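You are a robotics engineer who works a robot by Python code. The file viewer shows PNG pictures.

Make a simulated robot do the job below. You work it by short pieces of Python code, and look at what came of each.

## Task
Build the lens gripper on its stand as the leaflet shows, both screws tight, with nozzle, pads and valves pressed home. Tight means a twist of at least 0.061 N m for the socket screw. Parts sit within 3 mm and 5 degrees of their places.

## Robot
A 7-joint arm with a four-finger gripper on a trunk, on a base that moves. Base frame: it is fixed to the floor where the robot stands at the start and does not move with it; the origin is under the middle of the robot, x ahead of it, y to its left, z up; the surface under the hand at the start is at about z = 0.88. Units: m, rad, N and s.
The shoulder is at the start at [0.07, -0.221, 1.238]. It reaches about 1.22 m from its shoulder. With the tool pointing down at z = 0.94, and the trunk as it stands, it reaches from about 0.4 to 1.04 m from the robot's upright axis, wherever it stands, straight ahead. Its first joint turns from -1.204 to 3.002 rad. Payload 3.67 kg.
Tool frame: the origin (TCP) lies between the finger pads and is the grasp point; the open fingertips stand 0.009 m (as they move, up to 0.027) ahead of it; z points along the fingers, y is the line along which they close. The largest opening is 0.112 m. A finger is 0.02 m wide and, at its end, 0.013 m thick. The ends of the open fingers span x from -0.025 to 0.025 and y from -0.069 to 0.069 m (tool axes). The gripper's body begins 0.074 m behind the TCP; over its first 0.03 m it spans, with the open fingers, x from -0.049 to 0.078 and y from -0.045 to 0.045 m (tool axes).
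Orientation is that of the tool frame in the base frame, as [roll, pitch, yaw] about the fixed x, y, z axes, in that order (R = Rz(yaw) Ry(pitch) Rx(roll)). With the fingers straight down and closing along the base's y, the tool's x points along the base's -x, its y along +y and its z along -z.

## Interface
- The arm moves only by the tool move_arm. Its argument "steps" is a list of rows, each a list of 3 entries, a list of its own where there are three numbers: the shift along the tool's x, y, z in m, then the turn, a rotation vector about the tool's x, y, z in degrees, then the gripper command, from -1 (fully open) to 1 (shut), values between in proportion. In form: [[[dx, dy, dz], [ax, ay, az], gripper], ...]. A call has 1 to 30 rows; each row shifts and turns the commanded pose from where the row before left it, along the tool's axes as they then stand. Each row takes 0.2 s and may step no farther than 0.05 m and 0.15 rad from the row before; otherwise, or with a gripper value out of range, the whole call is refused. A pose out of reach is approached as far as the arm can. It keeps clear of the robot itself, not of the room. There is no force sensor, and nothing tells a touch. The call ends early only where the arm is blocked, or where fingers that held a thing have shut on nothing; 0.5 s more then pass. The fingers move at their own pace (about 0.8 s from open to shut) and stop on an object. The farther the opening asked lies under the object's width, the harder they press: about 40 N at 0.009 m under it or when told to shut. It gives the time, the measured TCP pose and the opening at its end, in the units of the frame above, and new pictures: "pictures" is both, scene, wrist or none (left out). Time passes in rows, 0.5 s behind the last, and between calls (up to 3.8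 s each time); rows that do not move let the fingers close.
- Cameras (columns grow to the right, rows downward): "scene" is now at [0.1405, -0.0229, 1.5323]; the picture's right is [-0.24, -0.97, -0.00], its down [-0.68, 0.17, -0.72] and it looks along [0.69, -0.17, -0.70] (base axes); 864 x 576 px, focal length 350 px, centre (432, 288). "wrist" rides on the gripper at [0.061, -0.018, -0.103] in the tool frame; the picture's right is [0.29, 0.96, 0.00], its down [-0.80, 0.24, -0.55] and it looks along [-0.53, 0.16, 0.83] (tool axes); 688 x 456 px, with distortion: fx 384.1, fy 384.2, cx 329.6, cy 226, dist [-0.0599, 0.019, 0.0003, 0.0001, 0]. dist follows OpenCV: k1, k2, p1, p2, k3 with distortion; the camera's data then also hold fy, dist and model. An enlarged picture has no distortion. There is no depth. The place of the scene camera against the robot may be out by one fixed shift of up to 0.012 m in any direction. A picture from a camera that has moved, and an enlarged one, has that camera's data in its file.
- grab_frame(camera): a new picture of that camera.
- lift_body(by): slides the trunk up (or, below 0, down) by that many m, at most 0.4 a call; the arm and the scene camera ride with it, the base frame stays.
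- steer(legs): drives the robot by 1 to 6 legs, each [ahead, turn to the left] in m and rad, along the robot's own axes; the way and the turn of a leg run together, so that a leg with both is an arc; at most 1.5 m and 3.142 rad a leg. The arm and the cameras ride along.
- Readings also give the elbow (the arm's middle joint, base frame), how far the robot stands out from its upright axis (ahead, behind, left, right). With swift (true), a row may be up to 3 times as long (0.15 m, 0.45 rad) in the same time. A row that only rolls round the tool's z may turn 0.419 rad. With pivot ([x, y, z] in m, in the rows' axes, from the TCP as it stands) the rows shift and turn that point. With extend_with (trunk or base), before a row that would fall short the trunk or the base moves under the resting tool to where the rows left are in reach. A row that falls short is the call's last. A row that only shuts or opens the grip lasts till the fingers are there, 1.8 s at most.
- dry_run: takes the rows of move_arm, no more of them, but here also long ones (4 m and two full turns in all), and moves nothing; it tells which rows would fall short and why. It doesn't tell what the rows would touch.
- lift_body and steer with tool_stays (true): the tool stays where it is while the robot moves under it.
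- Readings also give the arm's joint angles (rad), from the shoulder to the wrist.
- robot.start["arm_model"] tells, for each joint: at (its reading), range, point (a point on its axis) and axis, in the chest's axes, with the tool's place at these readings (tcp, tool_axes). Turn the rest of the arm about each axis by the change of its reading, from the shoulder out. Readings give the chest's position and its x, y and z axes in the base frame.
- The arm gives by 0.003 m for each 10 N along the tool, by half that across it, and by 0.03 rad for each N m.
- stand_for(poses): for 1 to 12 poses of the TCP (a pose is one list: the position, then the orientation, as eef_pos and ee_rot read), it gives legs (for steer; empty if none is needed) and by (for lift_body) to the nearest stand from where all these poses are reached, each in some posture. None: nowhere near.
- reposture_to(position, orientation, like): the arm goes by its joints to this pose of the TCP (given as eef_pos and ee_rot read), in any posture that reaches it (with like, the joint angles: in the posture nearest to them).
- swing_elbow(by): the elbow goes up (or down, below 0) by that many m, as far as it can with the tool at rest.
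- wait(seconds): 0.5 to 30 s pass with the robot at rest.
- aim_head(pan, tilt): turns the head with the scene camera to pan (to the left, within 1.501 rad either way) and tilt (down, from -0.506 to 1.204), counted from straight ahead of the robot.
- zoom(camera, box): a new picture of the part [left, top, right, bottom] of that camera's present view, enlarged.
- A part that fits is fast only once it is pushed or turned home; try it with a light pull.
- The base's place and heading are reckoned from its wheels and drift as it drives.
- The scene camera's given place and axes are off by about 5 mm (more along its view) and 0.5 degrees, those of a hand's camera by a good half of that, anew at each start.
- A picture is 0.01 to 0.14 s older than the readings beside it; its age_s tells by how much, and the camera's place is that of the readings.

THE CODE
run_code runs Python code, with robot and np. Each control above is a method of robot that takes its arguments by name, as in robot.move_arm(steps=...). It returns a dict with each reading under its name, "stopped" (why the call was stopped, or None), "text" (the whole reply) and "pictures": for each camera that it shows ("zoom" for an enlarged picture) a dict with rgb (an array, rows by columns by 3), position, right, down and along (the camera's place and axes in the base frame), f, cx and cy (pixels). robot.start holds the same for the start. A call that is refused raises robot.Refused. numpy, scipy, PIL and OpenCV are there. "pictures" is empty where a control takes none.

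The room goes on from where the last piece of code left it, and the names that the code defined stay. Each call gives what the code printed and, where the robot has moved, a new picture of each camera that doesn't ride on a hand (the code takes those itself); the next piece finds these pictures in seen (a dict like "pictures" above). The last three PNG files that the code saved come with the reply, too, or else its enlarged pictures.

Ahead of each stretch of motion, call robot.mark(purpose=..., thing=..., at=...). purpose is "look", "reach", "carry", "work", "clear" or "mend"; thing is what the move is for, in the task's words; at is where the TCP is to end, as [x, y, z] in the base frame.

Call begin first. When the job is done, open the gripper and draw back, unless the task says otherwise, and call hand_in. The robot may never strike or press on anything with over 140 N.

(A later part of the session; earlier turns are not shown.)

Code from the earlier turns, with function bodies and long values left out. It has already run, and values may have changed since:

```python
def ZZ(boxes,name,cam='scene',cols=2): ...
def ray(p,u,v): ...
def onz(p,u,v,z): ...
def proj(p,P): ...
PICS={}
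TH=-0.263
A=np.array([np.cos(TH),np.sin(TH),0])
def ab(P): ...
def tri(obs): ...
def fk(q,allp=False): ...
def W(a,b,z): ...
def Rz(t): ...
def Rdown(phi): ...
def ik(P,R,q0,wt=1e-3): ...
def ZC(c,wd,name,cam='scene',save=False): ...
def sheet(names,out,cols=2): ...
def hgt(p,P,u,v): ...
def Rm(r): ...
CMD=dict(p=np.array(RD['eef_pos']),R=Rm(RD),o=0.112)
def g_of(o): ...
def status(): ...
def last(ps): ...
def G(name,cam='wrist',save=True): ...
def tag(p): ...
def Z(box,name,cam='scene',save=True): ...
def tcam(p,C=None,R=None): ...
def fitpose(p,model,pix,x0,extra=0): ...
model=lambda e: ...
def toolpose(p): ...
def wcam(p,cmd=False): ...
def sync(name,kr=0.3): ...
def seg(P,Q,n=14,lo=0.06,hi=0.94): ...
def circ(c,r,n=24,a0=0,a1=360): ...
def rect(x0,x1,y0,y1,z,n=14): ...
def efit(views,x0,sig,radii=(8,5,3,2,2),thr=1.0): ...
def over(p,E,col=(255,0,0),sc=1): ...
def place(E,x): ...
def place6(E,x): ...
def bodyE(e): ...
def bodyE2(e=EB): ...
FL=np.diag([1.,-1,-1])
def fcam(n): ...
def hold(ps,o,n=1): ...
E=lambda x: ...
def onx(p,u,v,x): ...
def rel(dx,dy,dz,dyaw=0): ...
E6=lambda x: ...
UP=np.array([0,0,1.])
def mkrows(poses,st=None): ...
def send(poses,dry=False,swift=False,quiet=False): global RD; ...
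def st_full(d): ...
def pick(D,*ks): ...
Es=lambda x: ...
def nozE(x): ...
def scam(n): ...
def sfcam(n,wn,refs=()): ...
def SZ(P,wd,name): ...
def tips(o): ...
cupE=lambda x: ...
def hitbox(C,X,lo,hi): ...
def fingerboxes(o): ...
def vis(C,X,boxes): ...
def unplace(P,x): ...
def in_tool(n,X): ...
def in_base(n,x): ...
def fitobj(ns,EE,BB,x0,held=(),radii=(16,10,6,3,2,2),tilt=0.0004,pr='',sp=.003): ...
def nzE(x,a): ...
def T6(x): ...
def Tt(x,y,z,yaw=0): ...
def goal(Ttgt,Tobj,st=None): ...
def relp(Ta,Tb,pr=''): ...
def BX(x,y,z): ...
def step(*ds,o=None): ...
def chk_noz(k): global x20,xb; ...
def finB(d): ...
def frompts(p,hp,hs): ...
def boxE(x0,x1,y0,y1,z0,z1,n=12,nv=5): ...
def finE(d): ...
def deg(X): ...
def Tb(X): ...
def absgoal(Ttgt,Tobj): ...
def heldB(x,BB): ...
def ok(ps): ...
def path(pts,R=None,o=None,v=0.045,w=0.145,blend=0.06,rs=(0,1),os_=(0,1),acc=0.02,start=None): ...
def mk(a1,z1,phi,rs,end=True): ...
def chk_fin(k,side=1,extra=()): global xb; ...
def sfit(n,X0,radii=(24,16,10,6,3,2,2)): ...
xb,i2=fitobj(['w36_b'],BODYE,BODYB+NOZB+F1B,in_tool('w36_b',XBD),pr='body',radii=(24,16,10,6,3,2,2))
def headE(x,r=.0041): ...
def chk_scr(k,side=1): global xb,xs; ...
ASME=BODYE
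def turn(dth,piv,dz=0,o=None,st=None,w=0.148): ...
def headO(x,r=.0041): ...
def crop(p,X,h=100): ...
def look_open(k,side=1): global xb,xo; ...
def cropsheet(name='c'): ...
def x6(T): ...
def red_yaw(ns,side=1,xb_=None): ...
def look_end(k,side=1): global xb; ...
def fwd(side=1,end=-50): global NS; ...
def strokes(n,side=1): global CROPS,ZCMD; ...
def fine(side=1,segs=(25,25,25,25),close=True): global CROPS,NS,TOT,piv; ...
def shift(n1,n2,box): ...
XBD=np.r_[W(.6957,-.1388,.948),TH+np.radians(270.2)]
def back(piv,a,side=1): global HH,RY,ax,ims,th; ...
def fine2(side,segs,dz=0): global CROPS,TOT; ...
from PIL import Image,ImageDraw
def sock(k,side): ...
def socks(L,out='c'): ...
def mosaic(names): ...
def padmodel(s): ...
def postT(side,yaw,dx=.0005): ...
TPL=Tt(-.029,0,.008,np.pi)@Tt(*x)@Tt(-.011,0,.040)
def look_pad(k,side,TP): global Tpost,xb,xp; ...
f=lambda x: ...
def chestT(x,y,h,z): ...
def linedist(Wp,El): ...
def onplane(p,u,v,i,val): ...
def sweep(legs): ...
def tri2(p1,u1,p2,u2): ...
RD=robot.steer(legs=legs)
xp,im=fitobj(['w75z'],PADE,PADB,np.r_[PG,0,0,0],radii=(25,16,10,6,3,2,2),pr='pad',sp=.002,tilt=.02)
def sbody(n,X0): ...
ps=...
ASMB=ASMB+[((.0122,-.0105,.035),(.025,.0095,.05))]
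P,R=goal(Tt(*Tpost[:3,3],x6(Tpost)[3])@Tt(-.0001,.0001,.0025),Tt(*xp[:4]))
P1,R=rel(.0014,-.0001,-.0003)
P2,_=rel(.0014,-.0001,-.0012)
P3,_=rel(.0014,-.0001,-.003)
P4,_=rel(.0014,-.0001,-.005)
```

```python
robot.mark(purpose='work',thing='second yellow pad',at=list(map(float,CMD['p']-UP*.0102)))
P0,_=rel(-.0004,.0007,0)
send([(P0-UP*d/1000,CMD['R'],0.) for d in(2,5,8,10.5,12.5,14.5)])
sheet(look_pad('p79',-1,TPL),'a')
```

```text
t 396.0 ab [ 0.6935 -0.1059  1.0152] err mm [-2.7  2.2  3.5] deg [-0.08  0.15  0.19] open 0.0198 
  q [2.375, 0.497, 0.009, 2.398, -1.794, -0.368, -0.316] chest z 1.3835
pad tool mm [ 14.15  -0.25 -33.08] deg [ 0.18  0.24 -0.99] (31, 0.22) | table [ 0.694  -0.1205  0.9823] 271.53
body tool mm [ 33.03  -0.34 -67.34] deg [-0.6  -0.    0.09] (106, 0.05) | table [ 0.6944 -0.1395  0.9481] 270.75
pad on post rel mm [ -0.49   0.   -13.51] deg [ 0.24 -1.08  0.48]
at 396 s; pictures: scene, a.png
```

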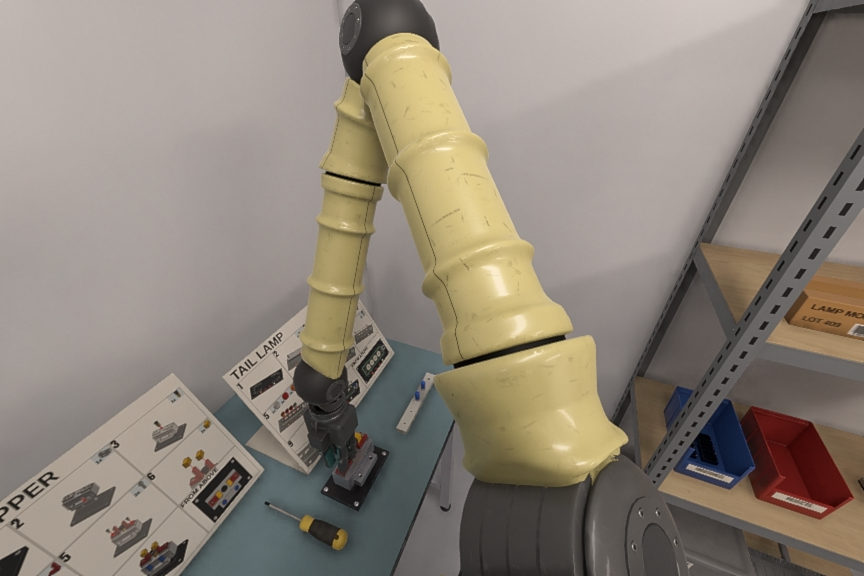

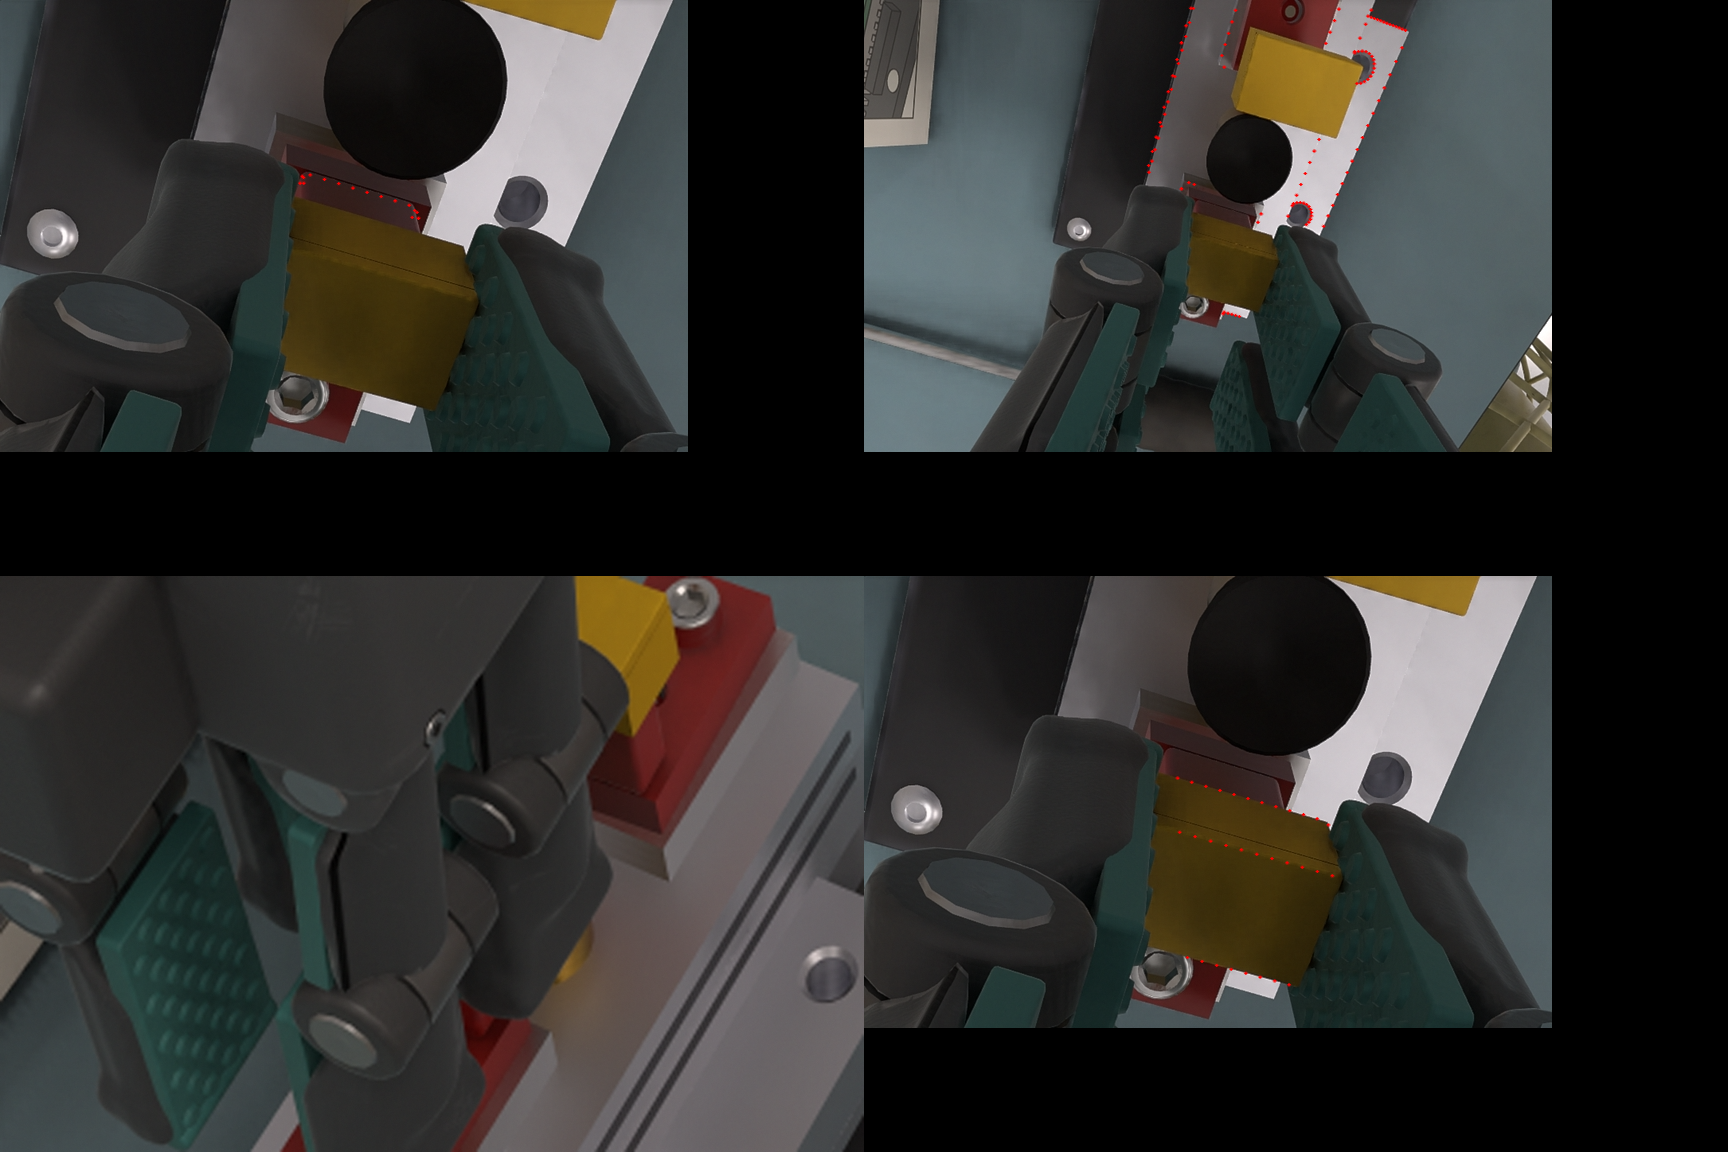

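```python
send([(P0-UP*d/1000,CMD['R'],0.) for d in(16.5,18.3,19.8)])
i1=look_pad('p80',-1,TPL)
send([(P0-UP*d/1000,CMD['R'],0.) for d in(16,12,9,7.2)])
i2=look_pad('p81',-1,TPL)
sheet(i1[:2]+i2[:2],'a')
```

```text
t 396.9 ab [ 0.6934 -0.1056  1.0149] err mm [-2.8  2.5  8.5] deg [-0.53 -0.16  0.14] open 0.0198 
  q [2.372, 0.499, 0.016, 2.4, -1.815, -0.384, -0.293] chest z 1.3831
pad tool mm [ 14.07  -0.27 -33.05] deg [ 0.18  0.15 -0.38] (31, 0.21) | table [ 0.694  -0.1204  0.9823] 271.49
body tool mm [ 32.58  -0.41 -67.59] deg [-0.54 -0.22  0.68] (112, 0.23) | table [ 0.6944 -0.1394  0.948 ] 270.76
pad on post rel mm [ -0.49  -0.04 -13.42] deg [ 0.38 -1.06  0.43]
t 397.9 ab [ 0.6947 -0.1078  1.0156] err mm [-1.5  0.3 -3.4] deg [0.1  0.09 0.14] open 0.0198 
  q [2.382, 0.494, 0.005, 2.402, -1.787, -0.363, -0.323] chest z 1.3835
pad tool mm [ 14.14  -0.23 -32.78] deg [-0.16 -0.02 -0.02] (30, 0.25) | table [ 0.6948 -0.1222  0.9837] 271.1
body tool mm [ 32.34  -0.45 -67.18] deg [-0.41  0.01 -0.08] (104, 0.23) | table [ 0.695  -0.1404  0.9493] 270.86
pad on post rel mm [  0.29   0.18 -13.31] deg [-0.03  0.06 -0.05]
at 398 s; pictures: scene, a.png
```

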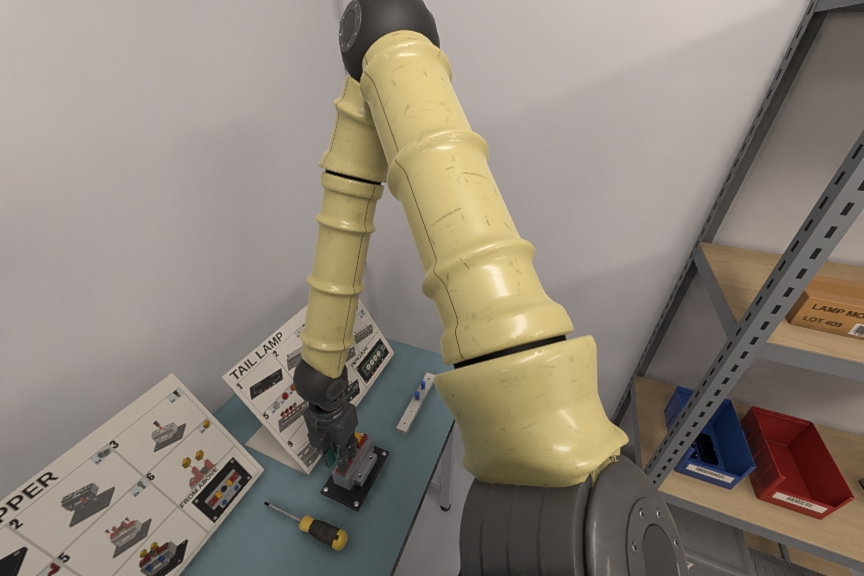

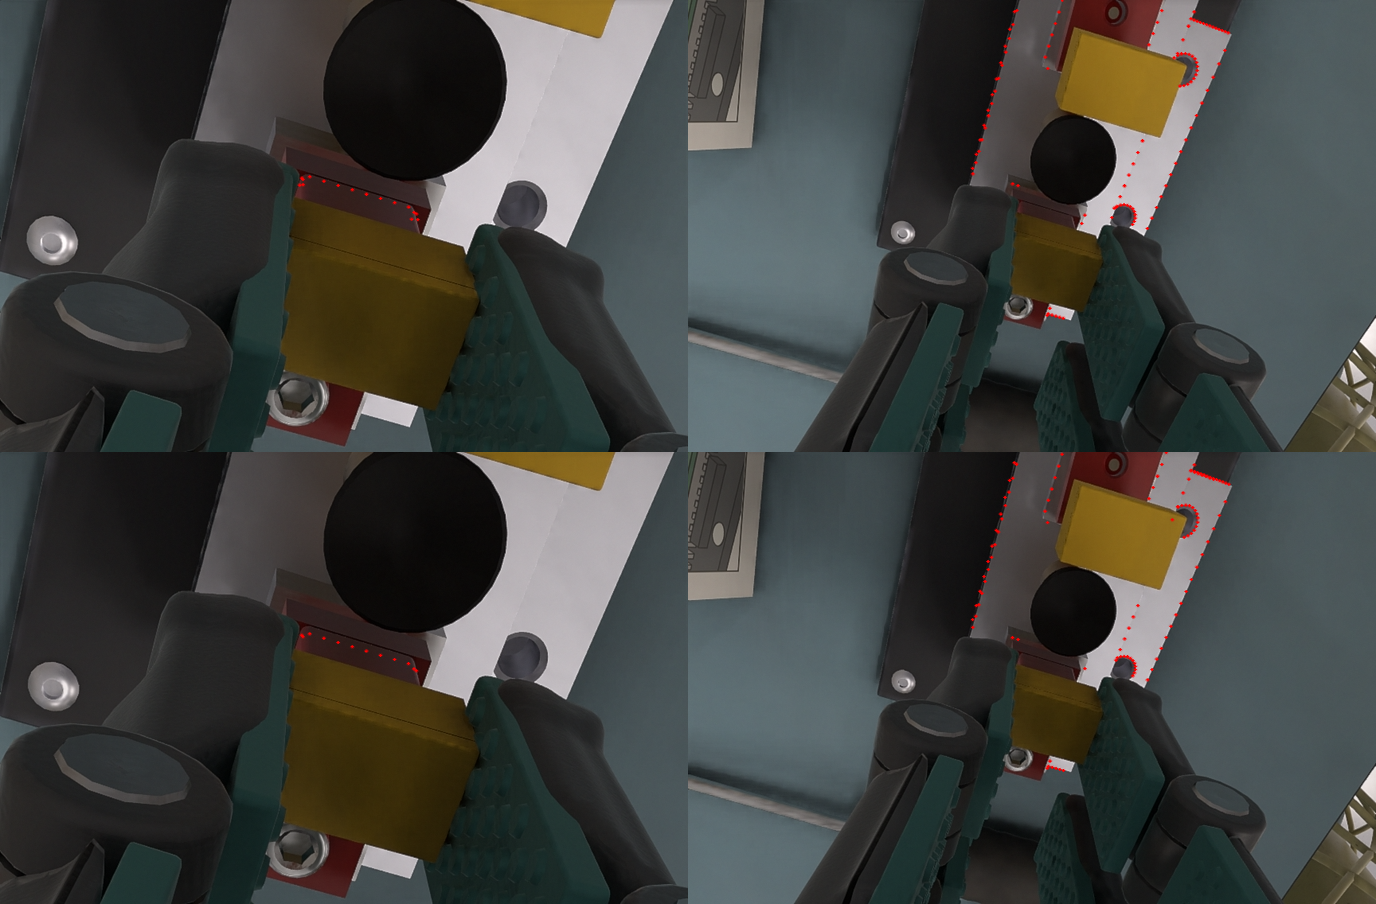

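```python
SZ(W(.648,-.39,.905),50,'sv');Image.fromarray(PICS['sv']['rgb']).save('a.png')
ZC((110,545),90,'lf7','scene')
R0=Rdown(.8)
ps=path([CMD['p']+UP*.04,W(.63,-.37,1.03),W(.629,-.37,.935)],R=R0,acc=.03);ps+=path([W(.629,-.37,1.0),W(.647,-.117,1.0),W(.647,-.117,.96)],start=last(ps),acc=.03);print(len(ps),ok(ps))
Rc=np.array(RD['chest axes']).T;Pc=np.array(RD['chest position']);q=np.array(RD['joint angles'])
for p_,R_,_ in ps:
    q,e=ik(Rc.T@(p_-Pc),Rc.T@R_,q);print(ab(p_),q.round(2),round(e,4))
sheet(['lf7','w16_rack','s35r'],'b')
```

```text
23 every row is in reach
[ 0.6962 -0.1081  1.0328] [ 2.42  0.49 -0.    2.41 -1.7  -0.36 -0.46] 0.0
[ 0.6928 -0.1216  1.0522] [ 2.49  0.52 -0.04  2.41 -1.59 -0.38 -0.72] 0.0
[ 0.6848 -0.1532  1.0537] [ 2.53  0.56 -0.11  2.4  -1.54 -0.38 -0.97] 0.0
[ 0.6768 -0.1847  1.0505] [ 2.55  0.6  -0.17  2.38 -1.51 -0.38 -1.21] 0.0
[ 0.6689 -0.2162  1.047 ] [ 2.58  0.64 -0.24  2.35 -1.47 -0.38 -1.46] 0.0
[ 0.6609 -0.2477  1.0435] [ 2.61  0.68 -0.3   2.32 -1.42 -0.38 -1.72] 0.0
[ 0.6529 -0.2792  1.04  ] [ 2.64  0.72 -0.35  2.28 -1.37 -0.39 -1.97] 0.0
[ 0.645  -0.3107  1.0366] [ 2.67  0.76 -0.41  2.24 -1.32 -0.41 -2.22] 0.0
[ 0.6372 -0.3414  1.029 ] [ 2.69  0.8  -0.45  2.19 -1.28 -0.42 -2.46] 0.0
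[ 0.6311 -0.3646  1.0077] [ 2.66  0.83 -0.47  2.15 -1.28 -0.4  -2.64] 0.0
[ 0.6294 -0.37    0.9759] [ 2.58  0.86 -0.44  2.12 -1.35 -0.36 -2.72] 0.0
[ 0.6291 -0.37    0.9489] [ 2.5   0.87 -0.41  2.09 -1.41 -0.33 -2.77] 0.0
[ 0.629 -0.37   0.935] [ 2.45  0.87 -0.39  2.08 -1.45 -0.31 -2.79] 0.0
[ 0.629  -0.37    0.9489] [ 2.5   0.87 -0.41  2.09 -1.41 -0.33 -2.83] 0.0
[ 0.6291 -0.3688  0.976 ] [ 2.58  0.86 -0.44  2.12 -1.35 -0.36 -2.89] 0.0
[ 0.6313 -0.3381  0.9976] [ 2.6   0.81 -0.43  2.19 -1.38 -0.36 -2.8 ] 0.0
[ 0.6343 -0.296   1.    ] [ 2.57  0.76 -0.38  2.25 -1.52 -0.34 -2.59] 0.0
[ 0.6373 -0.2538  1.    ] [ 2.53  0.73 -0.32  2.32 -1.68 -0.35 -2.36] 0.0
[ 0.6403 -0.2116  1.    ] [ 2.49  0.72 -0.23  2.37 -1.81 -0.39 -2.16] 0.0
[ 0.6433 -0.1694  0.9999] [ 2.44  0.7  -0.14  2.42 -1.91 -0.43 -1.99] 0.0
[ 0.646  -0.1304  0.9944] [ 2.37  0.67 -0.04  2.45 -2.   -0.48 -1.82] 0.0
[ 0.647  -0.117   0.9739] [ 2.29  0.67  0.01  2.44 -2.08 -0.5  -1.73] 0.0
[ 0.647 -0.117  0.96 ] [ 2.25  0.68  0.03  2.43 -2.12 -0.51 -1.7 ] 0.0
at 398 s; pictures: scene, a.png, b.png
```

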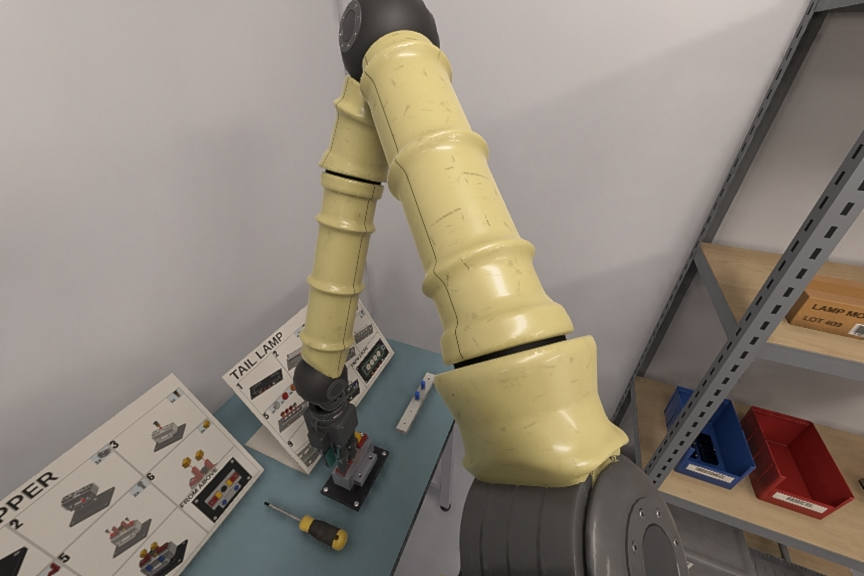

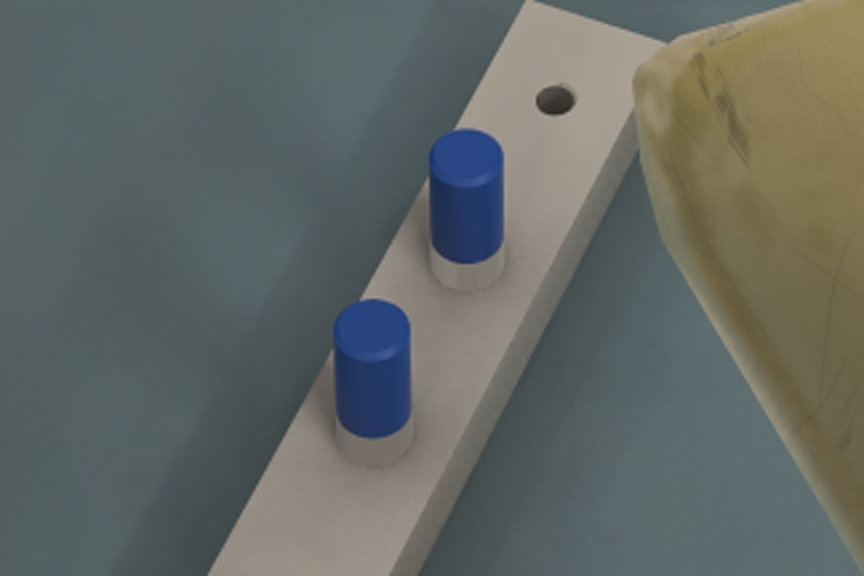

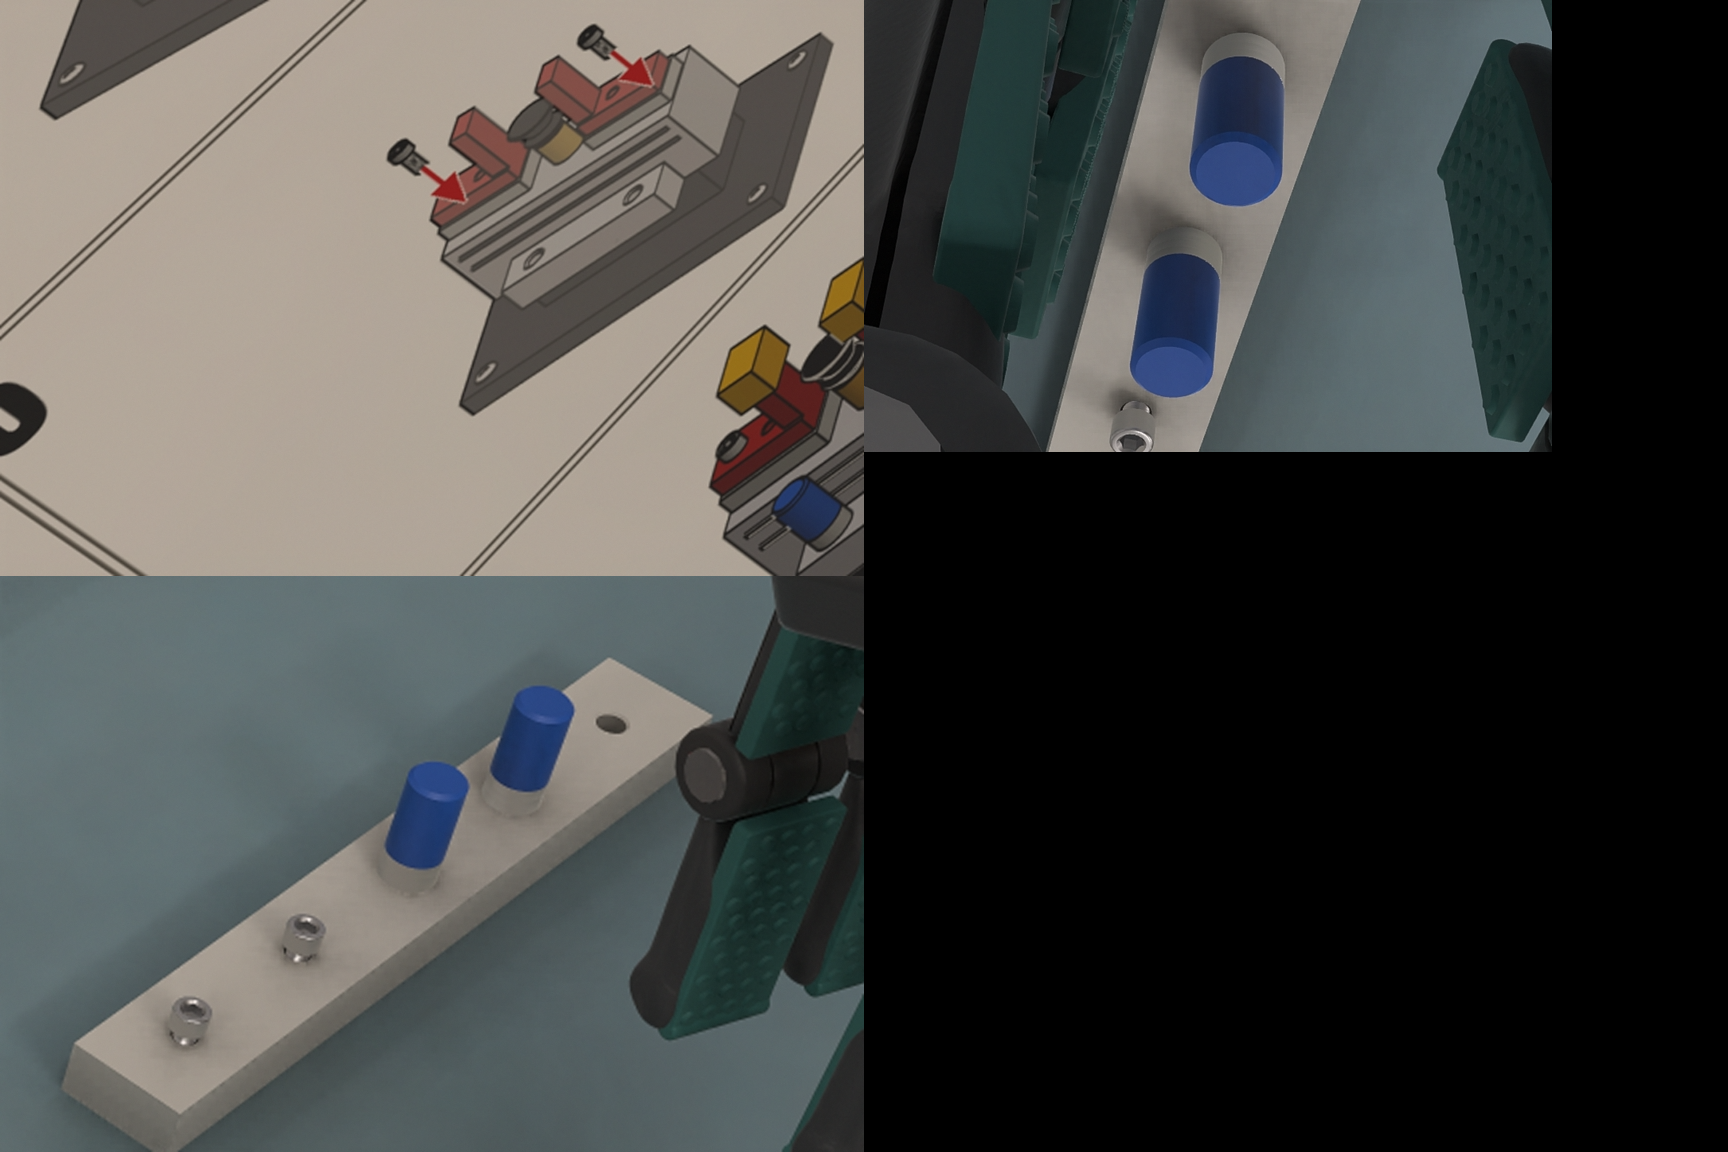

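```python
def valveE(x,C,s=None,sides=True):
    r,h,hb,ch=VS if s is None else s
    c=unplace(np.array(C),x);a=np.degrees(np.arctan2(c[1],c[0]));d=np.degrees(np.arccos(r/np.hypot(*c[:2])))
    E=[circ((0,0,0),r,10,a-60,a+72),circ((0,0,hb),r,16,a-75,a+85),circ((0,0,h),r-ch,24)]
    if sides:
        for t in np.radians([a-d,a+d]): E.append(seg((r*np.cos(t),r*np.sin(t),hb),(r*np.cos(t),r*np.sin(t),h-ch),12))
    return place6(np.vstack(E),x)
VS=(.007,.027,.006,.0012);ZR=.8915
p=scam('sv');XV=[];ims=[]
for uv in[(372,324),(466,153)]:
    c=onz(p,*uv,ZR+.027);E=lambda x:valveE(np.r_[x[:2],ZR,0,0,0],p['position'],x[2:])
    x,q=efit([(p,E)],np.r_[c[:2],VS],[.003,.003,.001,.002,.001,.0003],radii=(10,8,5,3,2,2));print(ab(np.r_[x[:2],ZR]),x[2:]*1000,q);XV.append(np.r_[x[:2],ZR,0]);ims.append(over(p,E(x)))
p=wcam('w16_rack')
for uv in[(1236-864,174),(1172-864,372)]:
    c=onz(p,*uv,ZR+.027);E=lambda x:valveE(np.r_[x[:2],ZR,0,0,0],p['position'],x[2:])
    x,q=efit([(p,E)],np.r_[c[:2],VS],[.003,.003,.001,.002,.001,.0003],radii=(10,8,5,3,2,2));print(ab(np.r_[x[:2],ZR]),x[2:]*1000,q);ims.append(over(p,E(x)))
sheet(ims,'a')
```

```text
[ 0.6485 -0.3666  0.8915] [ 6.4475 28.3569  8.3409  0.0146] (72, 0.24)
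[ 0.6493 -0.4074  0.8915] [ 6.4989 26.9905  7.0176  0.0834] (73, 0.02)
[ 0.6473 -0.4103  0.8915] [ 6.4892 28.2022  7.0038  0.9105] (71, 0.04)
[ 0.6466 -0.3702  0.8915] [ 6.4943 27.9933  6.9805  0.9997] (69, 0.05)
at 398 s; pictures: a.png
```

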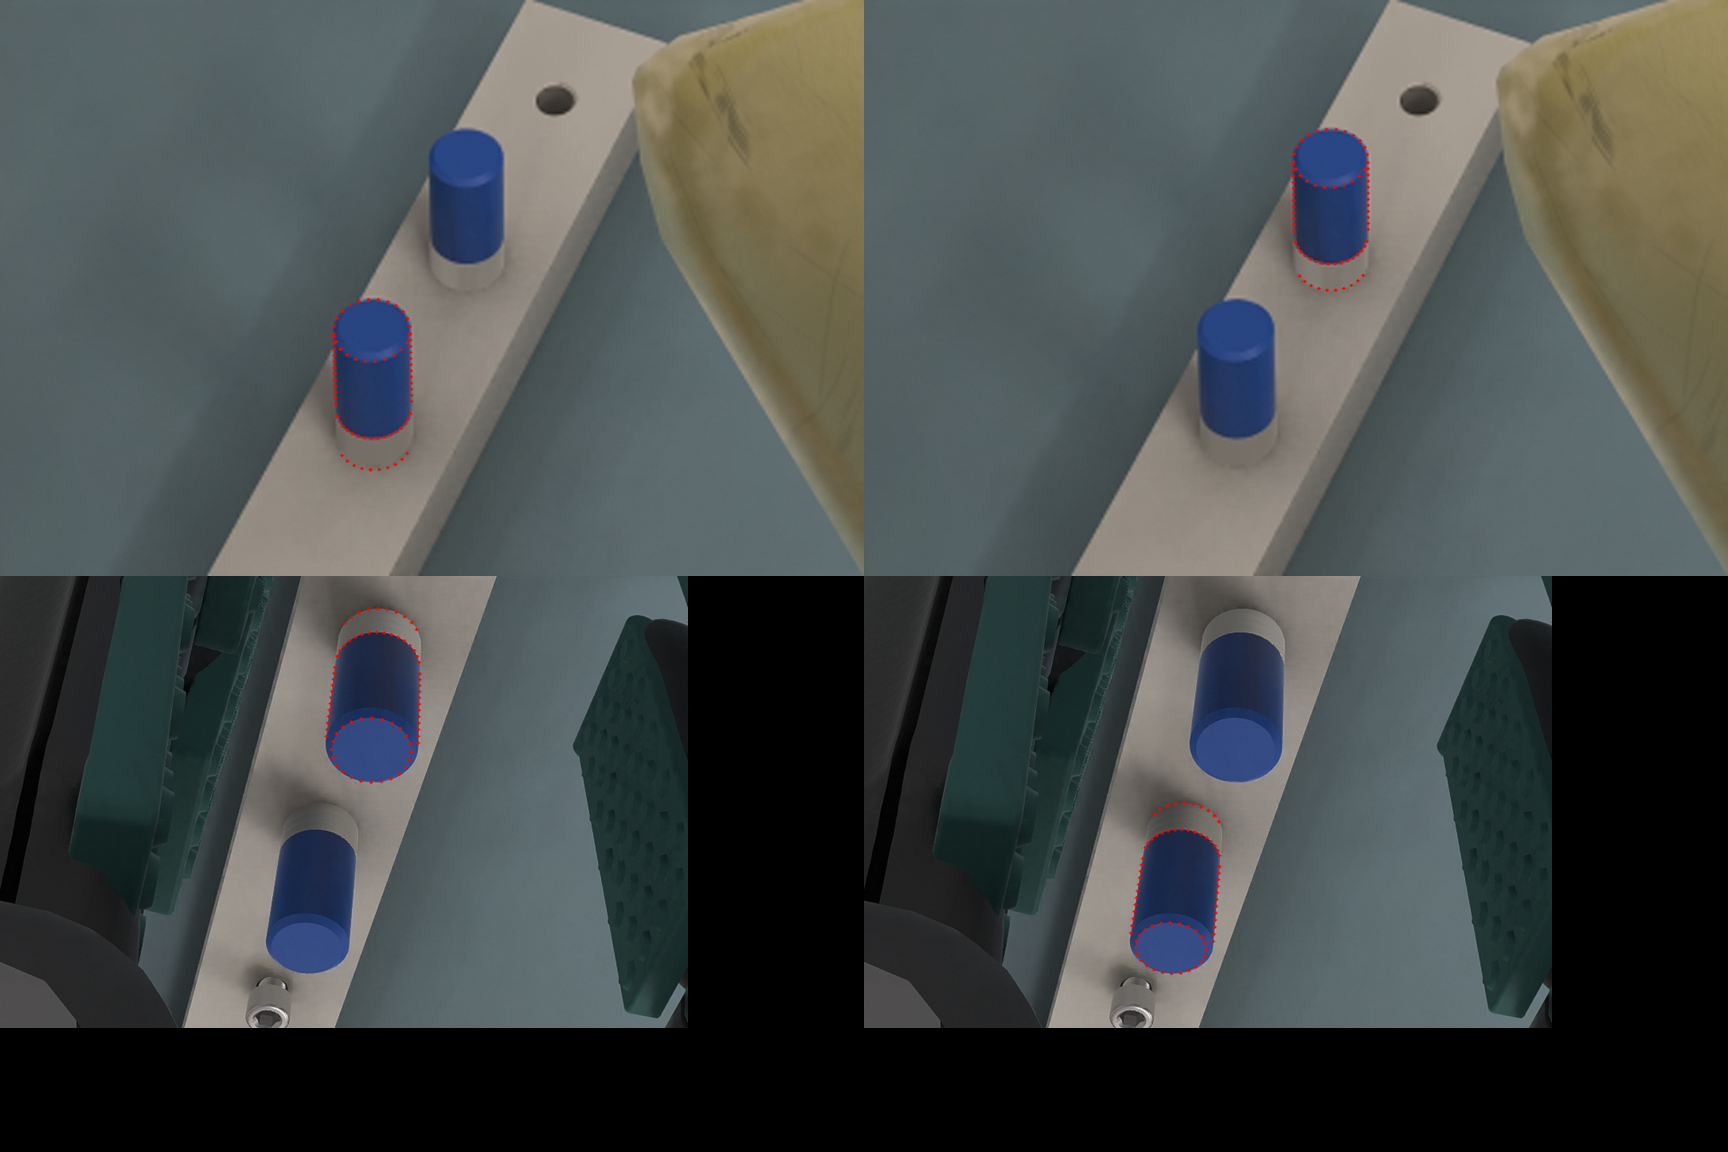

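```python
VS=(.0065,.028,.007,.001);XV=[np.r_[W(.6468,-.3705,ZR),0],np.r_[W(.6475,-.4106,ZR),0]]
VG=np.array([.0195,.00015,-.0380]);Rv=Rdown(315);Pv=XV[0][:3]-Rv@FL@VG
ps0=[(P0-UP*d/1000,CMD['R'],0.) for d in(9.5,11.5)];ps0=hold(ps0,.028,2)
ps=ps0+path([P0+UP*.04,Pv+UP*.11,Pv+UP*.032],R=Rv,o=.025,rs=(.15,.9),os_=(.3,.8),start=last(ps0),blend=.05,acc=.006)
print(len(ps),[ab(p).round(3).tolist() for p,_,_ in ps[3:11]])
robot.mark(purpose='reach',thing='first blue valve',at=list(map(float,Pv)))
send(ps)
def fitvalve(n,x0,radii=(30,20,12,8,5,3,2,2),sp=.002,tilt=.0005,pr='valve',sides=True):
    p=fcam(n);E0=valveE(x0,p['position'],sides=sides);m=vis(p['position'],E0[:,0],fingerboxes(p['rd']['opening']))
    E=lambda x:valveE(x,p['position'],sides=sides)[m]
    x,q=efit([(p,E)],x0,[sp,sp,sp,1e-6,tilt,tilt],radii=radii);print(pr,(x[:3]*1000).round(2),np.degrees(x[4:]).round(2),q,ab(in_base(n,x)[:3]));return x,over(p,E(x))
G('w82',save=False);c=proj(wcam('w82'),XV[0][:3]+UP*.014);ZC(c,130,'w82v','wrist')
xv,im=fitvalve('w82v',in_tool('w82v',XV[0]))
SZ(XBD[:3]+UP*.01,80,'s82');sheet(['w82',im,'s82'],'a')
```

```text
24 [[0.696, -0.108, 1.015], [0.696, -0.108, 1.02], [0.696, -0.108, 1.027], [0.696, -0.108, 1.038], [0.695, -0.111, 1.051], [0.692, -0.124, 1.06], [0.687, -0.143, 1.062], [0.682, -0.164, 1.06]]
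t 403.4 ab [ 0.632  -0.3551  0.96  ] err mm [-0.9  1.7 -1.5] deg [ 0.23  0.02 -0.09] open 0.0249 
  q [2.546, 0.897, -0.394, 2.126, -1.47, -0.394, -1.967] chest z 1.3826
valve [ 21.24   0.13 -68.87] [-0.12 -0.15] (72, 0.23) [ 0.6472 -0.3701  0.8913]
at 403 s; pictures: scene, a.png
```

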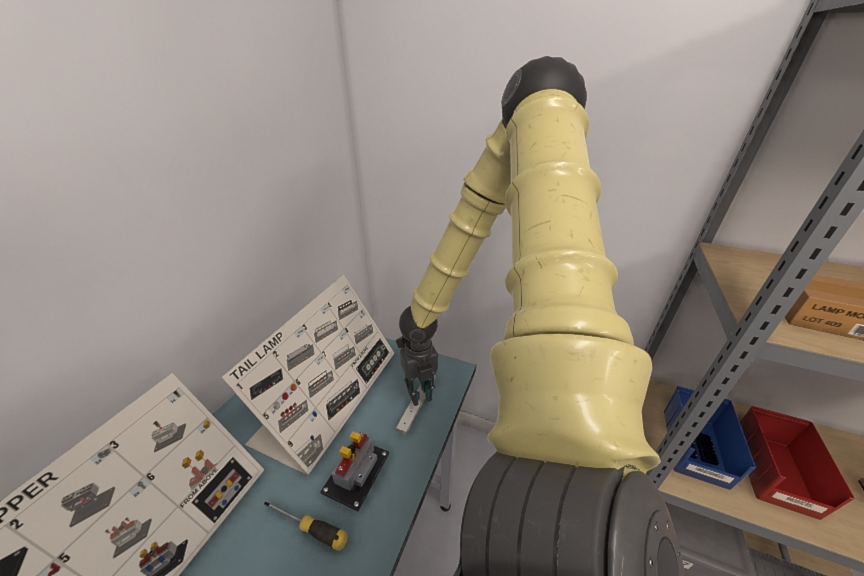

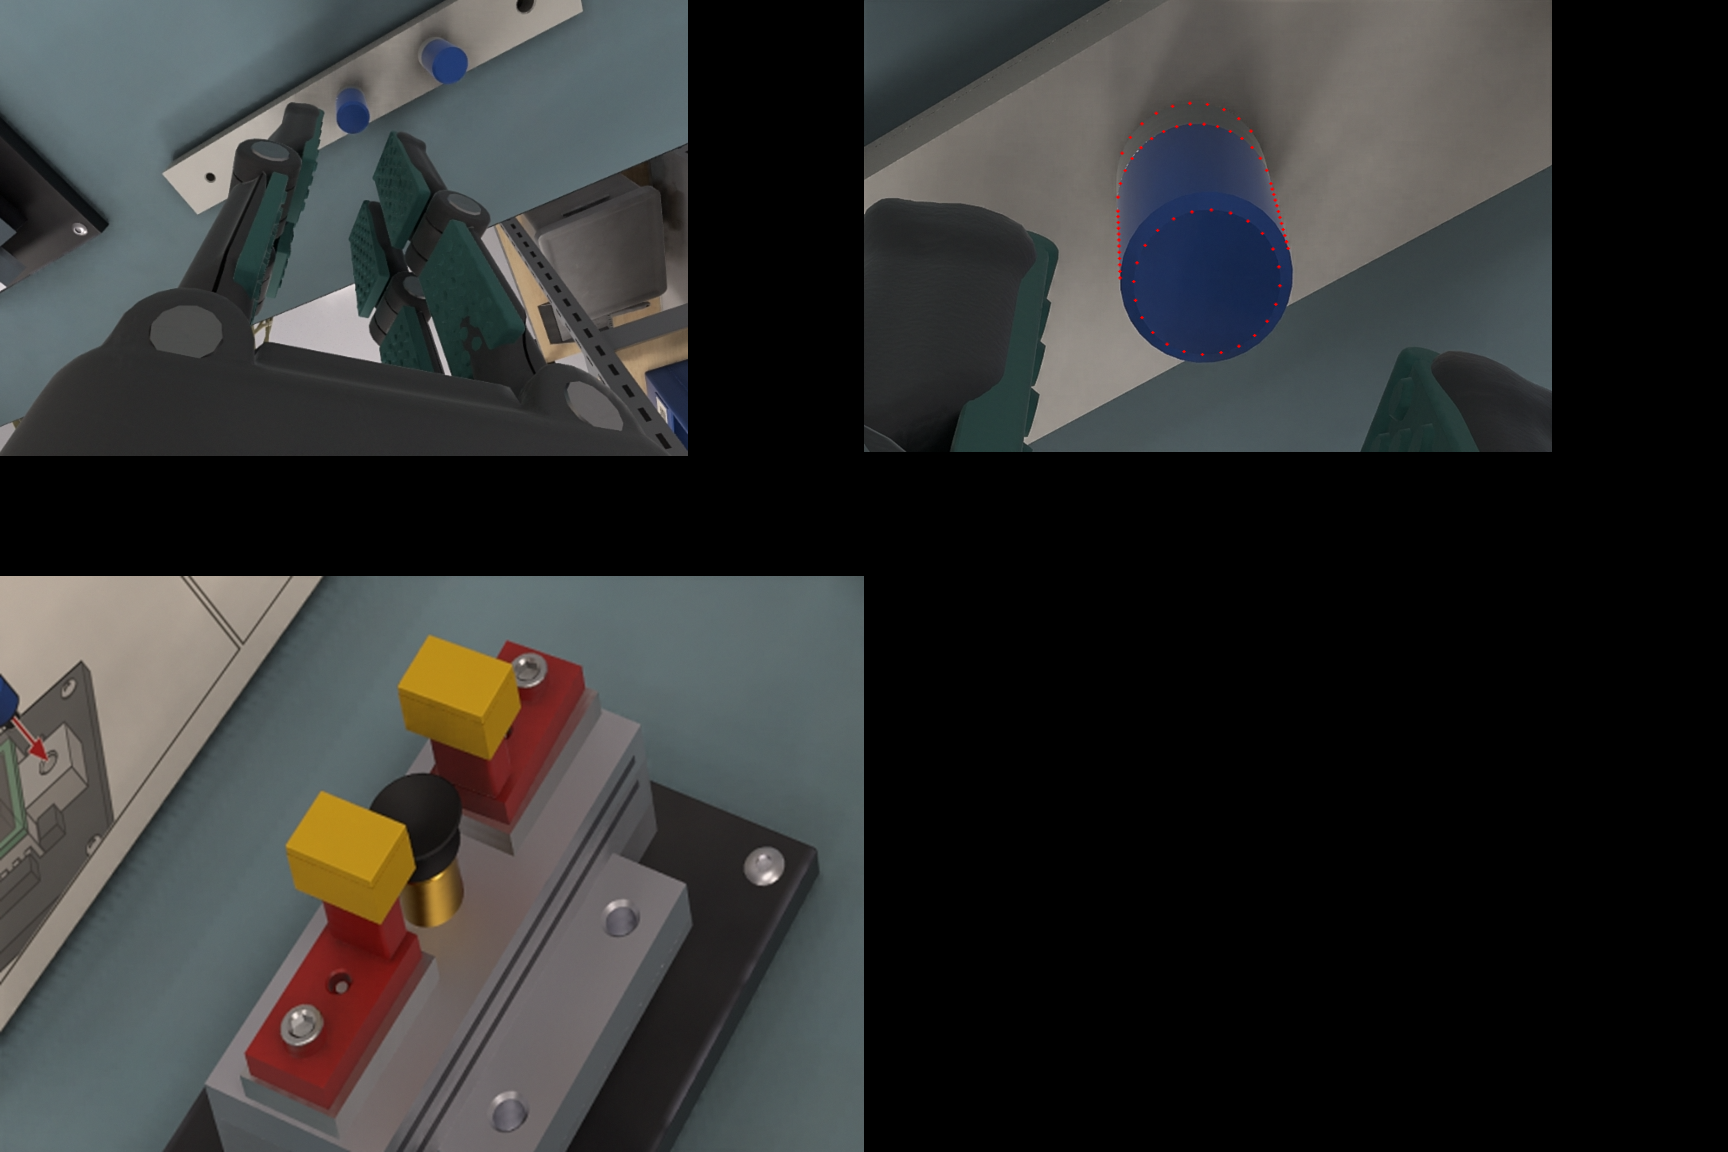

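```python
def valveE(x,C,s=None,sides=True):
    r,h,hb,ch=VS if s is None else s
    c=unplace(np.array(C),x);a=np.degrees(np.arctan2(c[1],c[0]));d=np.degrees(np.arccos(r/np.hypot(*c[:2])))
    E=[circ((0,0,hb),r,16,a-75,a+85),circ((0,0,h-ch),r,30,a,a+360)]
    if sides:
        for t in np.radians([a-d,a+d]): E.append(seg((r*np.cos(t),r*np.sin(t),hb),(r*np.cos(t),r*np.sin(t),h-ch),12))
    return place6(np.vstack(E),x)
sync('w82');VG=np.array([.0198,.00015,-.0375])
P,R=rel(*(xv[:3]-VG))
send(path([P+UP*.018,P],acc=.004))
ZC((352,135),150,'w83v','wrist');xv,im=fitvalve('w83v',np.r_[VG,0,0,0]);sheet([im],'a')
```

```text
t 405.0 ab [ 0.6319 -0.3565  0.9295] err mm [-1.2 -0.1  0.6] deg [ 0.17  0.01 -0.07] open 0.0249 
  q [2.45, 0.913, -0.347, 2.094, -1.55, -0.363, -1.892] chest z 1.3838
valve [ 20.57  -0.35 -36.58] [-0. -0.] (69, 0.25) [ 0.6469 -0.3707  0.8924]
at 405 s; pictures: scene, a.png
```

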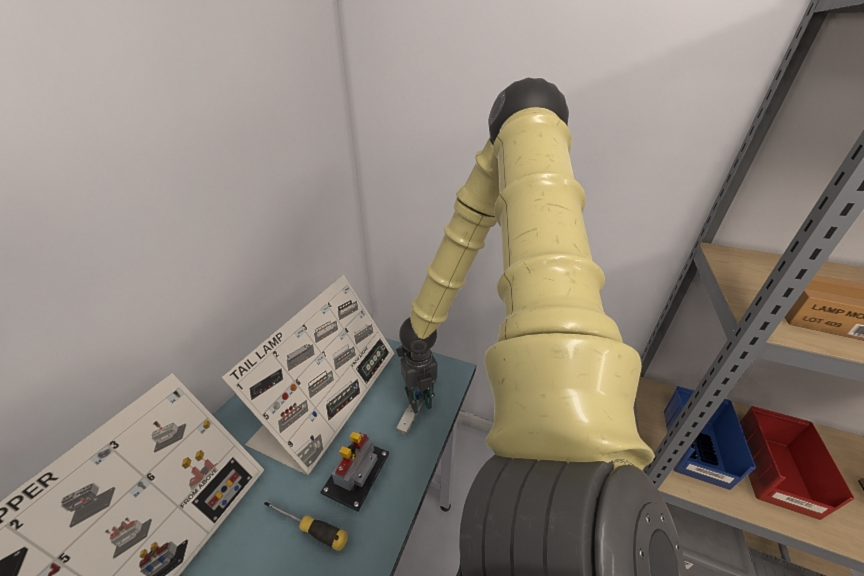

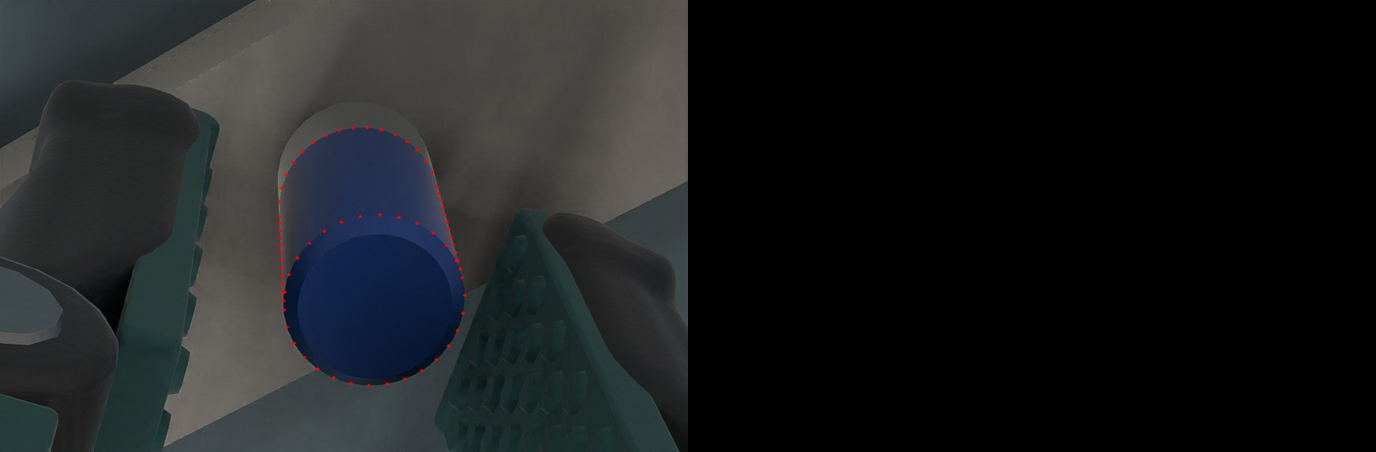

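```python
P,R=rel(.0003,-.0004,0)
send(hold([(P,R,0.)],0.,2))
ZC((352,135),150,'w84v','wrist');xv,im=fitvalve('w84v',np.r_[xv[0],.00015,xv[2],0,0,0],tilt=.01,radii=(12,8,5,3,2,2));sheet([im],'a')
XH=xv.copy();sync('w84v')
def holeT(side): return Tt(side*.022,-.029,-.024,np.pi/2)
XBD[:3]=W(.6949,-.1400,.948);XBD[3]=TH+np.radians(270.8)
P,R=absgoal(Tb(XBD)@holeT(-1)@Tt(-.002,0,.026),Tt(*XH[:3]));print(ab(P))
ps=path([CMD['p']+UP*.085,P+UP*.025-A*.004,P],R=R,rs=(.2,.88),blend=.05,acc=.005);print(len(ps),ok(ps));print([ab(p).round(4).tolist() for p,_,_ in ps[:7]])
```

```text
t 405.9 ab [ 0.6335 -0.3574  0.929 ] err mm [ 0.5 -0.5  0.1] deg [ 0.21 -0.03 -0.07] open 0.0131 
  q [2.454, 0.915, -0.353, 2.094, -1.548, -0.361, -1.899] chest z 1.3837
valve [ 19.75   0.03 -36.32] [-0.25 -0.07] (38, 0.05) [ 0.6474 -0.3708  0.8927]
[ 0.6439 -0.1187  0.9863]
21 every row is in reach
[[0.6334, -0.357, 0.9333], [0.6334, -0.357, 0.9399], [0.6334, -0.357, 0.9488], [0.6334, -0.357, 0.9601], [0.6334, -0.357, 0.9738], [0.6334, -0.3541, 0.9894], [0.6337, -0.3436, 1.0041]]
at 406 s; pictures: scene, a.png
```

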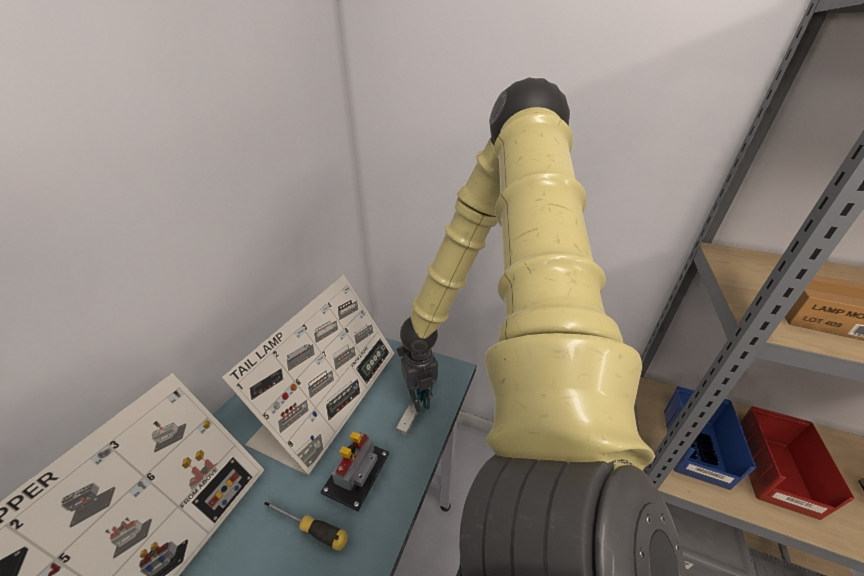

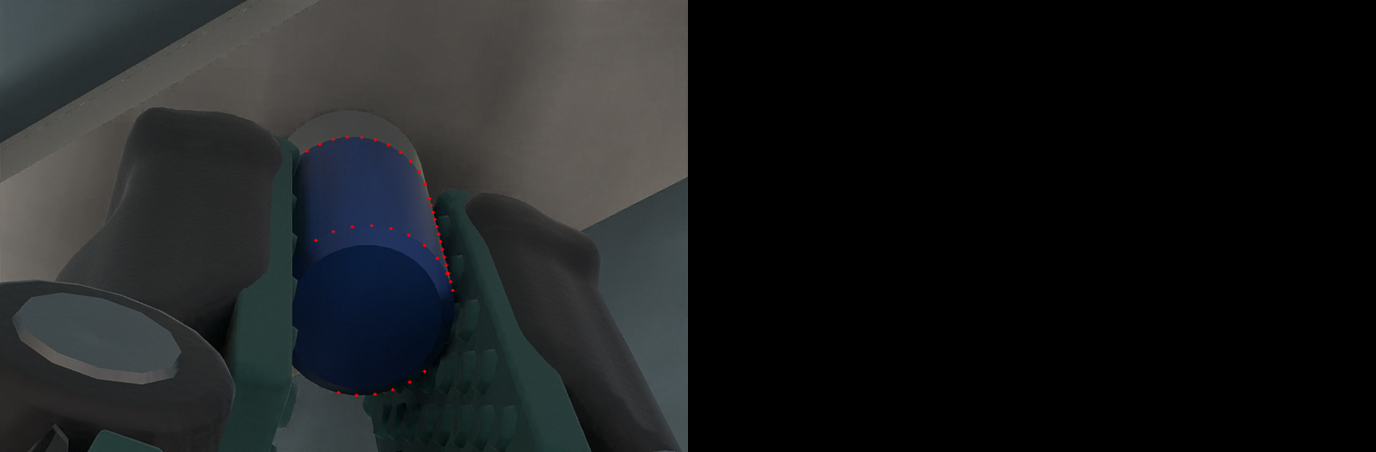

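```python
robot.mark(purpose='carry',thing='first blue valve',at=list(map(float,P-UP*.026+A*.002)))
send(ps)
ASMB=ASMB+[((-.025,-.0097,.035),(-.012,.0103,.05))]
VALB=[((-.0068,-.0068,-.004),(.0068,.0068,.028))]
def look_valve(k,side):
    global xb,xv,Th
    ZC((352,125),150,k+'f','wrist');ZC((340,165),500,k+'b','wrist')
    xv,i1=fitvalve(k+'f',XH,tilt=.01,sp=.0007,radii=(8,5,3,2,2))
    xb,i2=fitobj([k+'b',k+'f'],ASME,ASMB,in_tool(k+'b',XBD),held=heldB(xv,VALB),pr='body',radii=(12,8,6,3,2,2))
    Th=T6(xb)@holeT(side);relp(Th,T6(xv),'valve on ledge')
    SZ((Tb(XBD)@holeT(side))[:3,3]+UP*.008,36,k+'s')
    return [i1]+i2+[k+'s']
sheet(look_valve('v85',-1),'a')
```

```text
t 410.5 ab [ 0.6437 -0.119   0.9849] err mm [-0.2 -0.2 -1.4] deg [0.2  0.12 0.23] open 0.0131 
  q [2.337, 0.733, 0.017, 2.457, -2.011, -0.555, -1.824] chest z 1.3822
valve [ 19.72   0.01 -36.29] [-0.29 -0.01] (37, 0.17) [ 0.6634 -0.1182  0.9496]
body tool mm [ 50.61 -21.73 -37.91] deg [-90.17  -0.17  -0.13] (179, 0.25) | table [ 0.6946 -0.1394  0.9479] 270.83
valve on ledge rel mm [-1.95 -0.36 25.75] deg [-0.12  0.12  0.17]
at 411 s; pictures: scene, a.png
```

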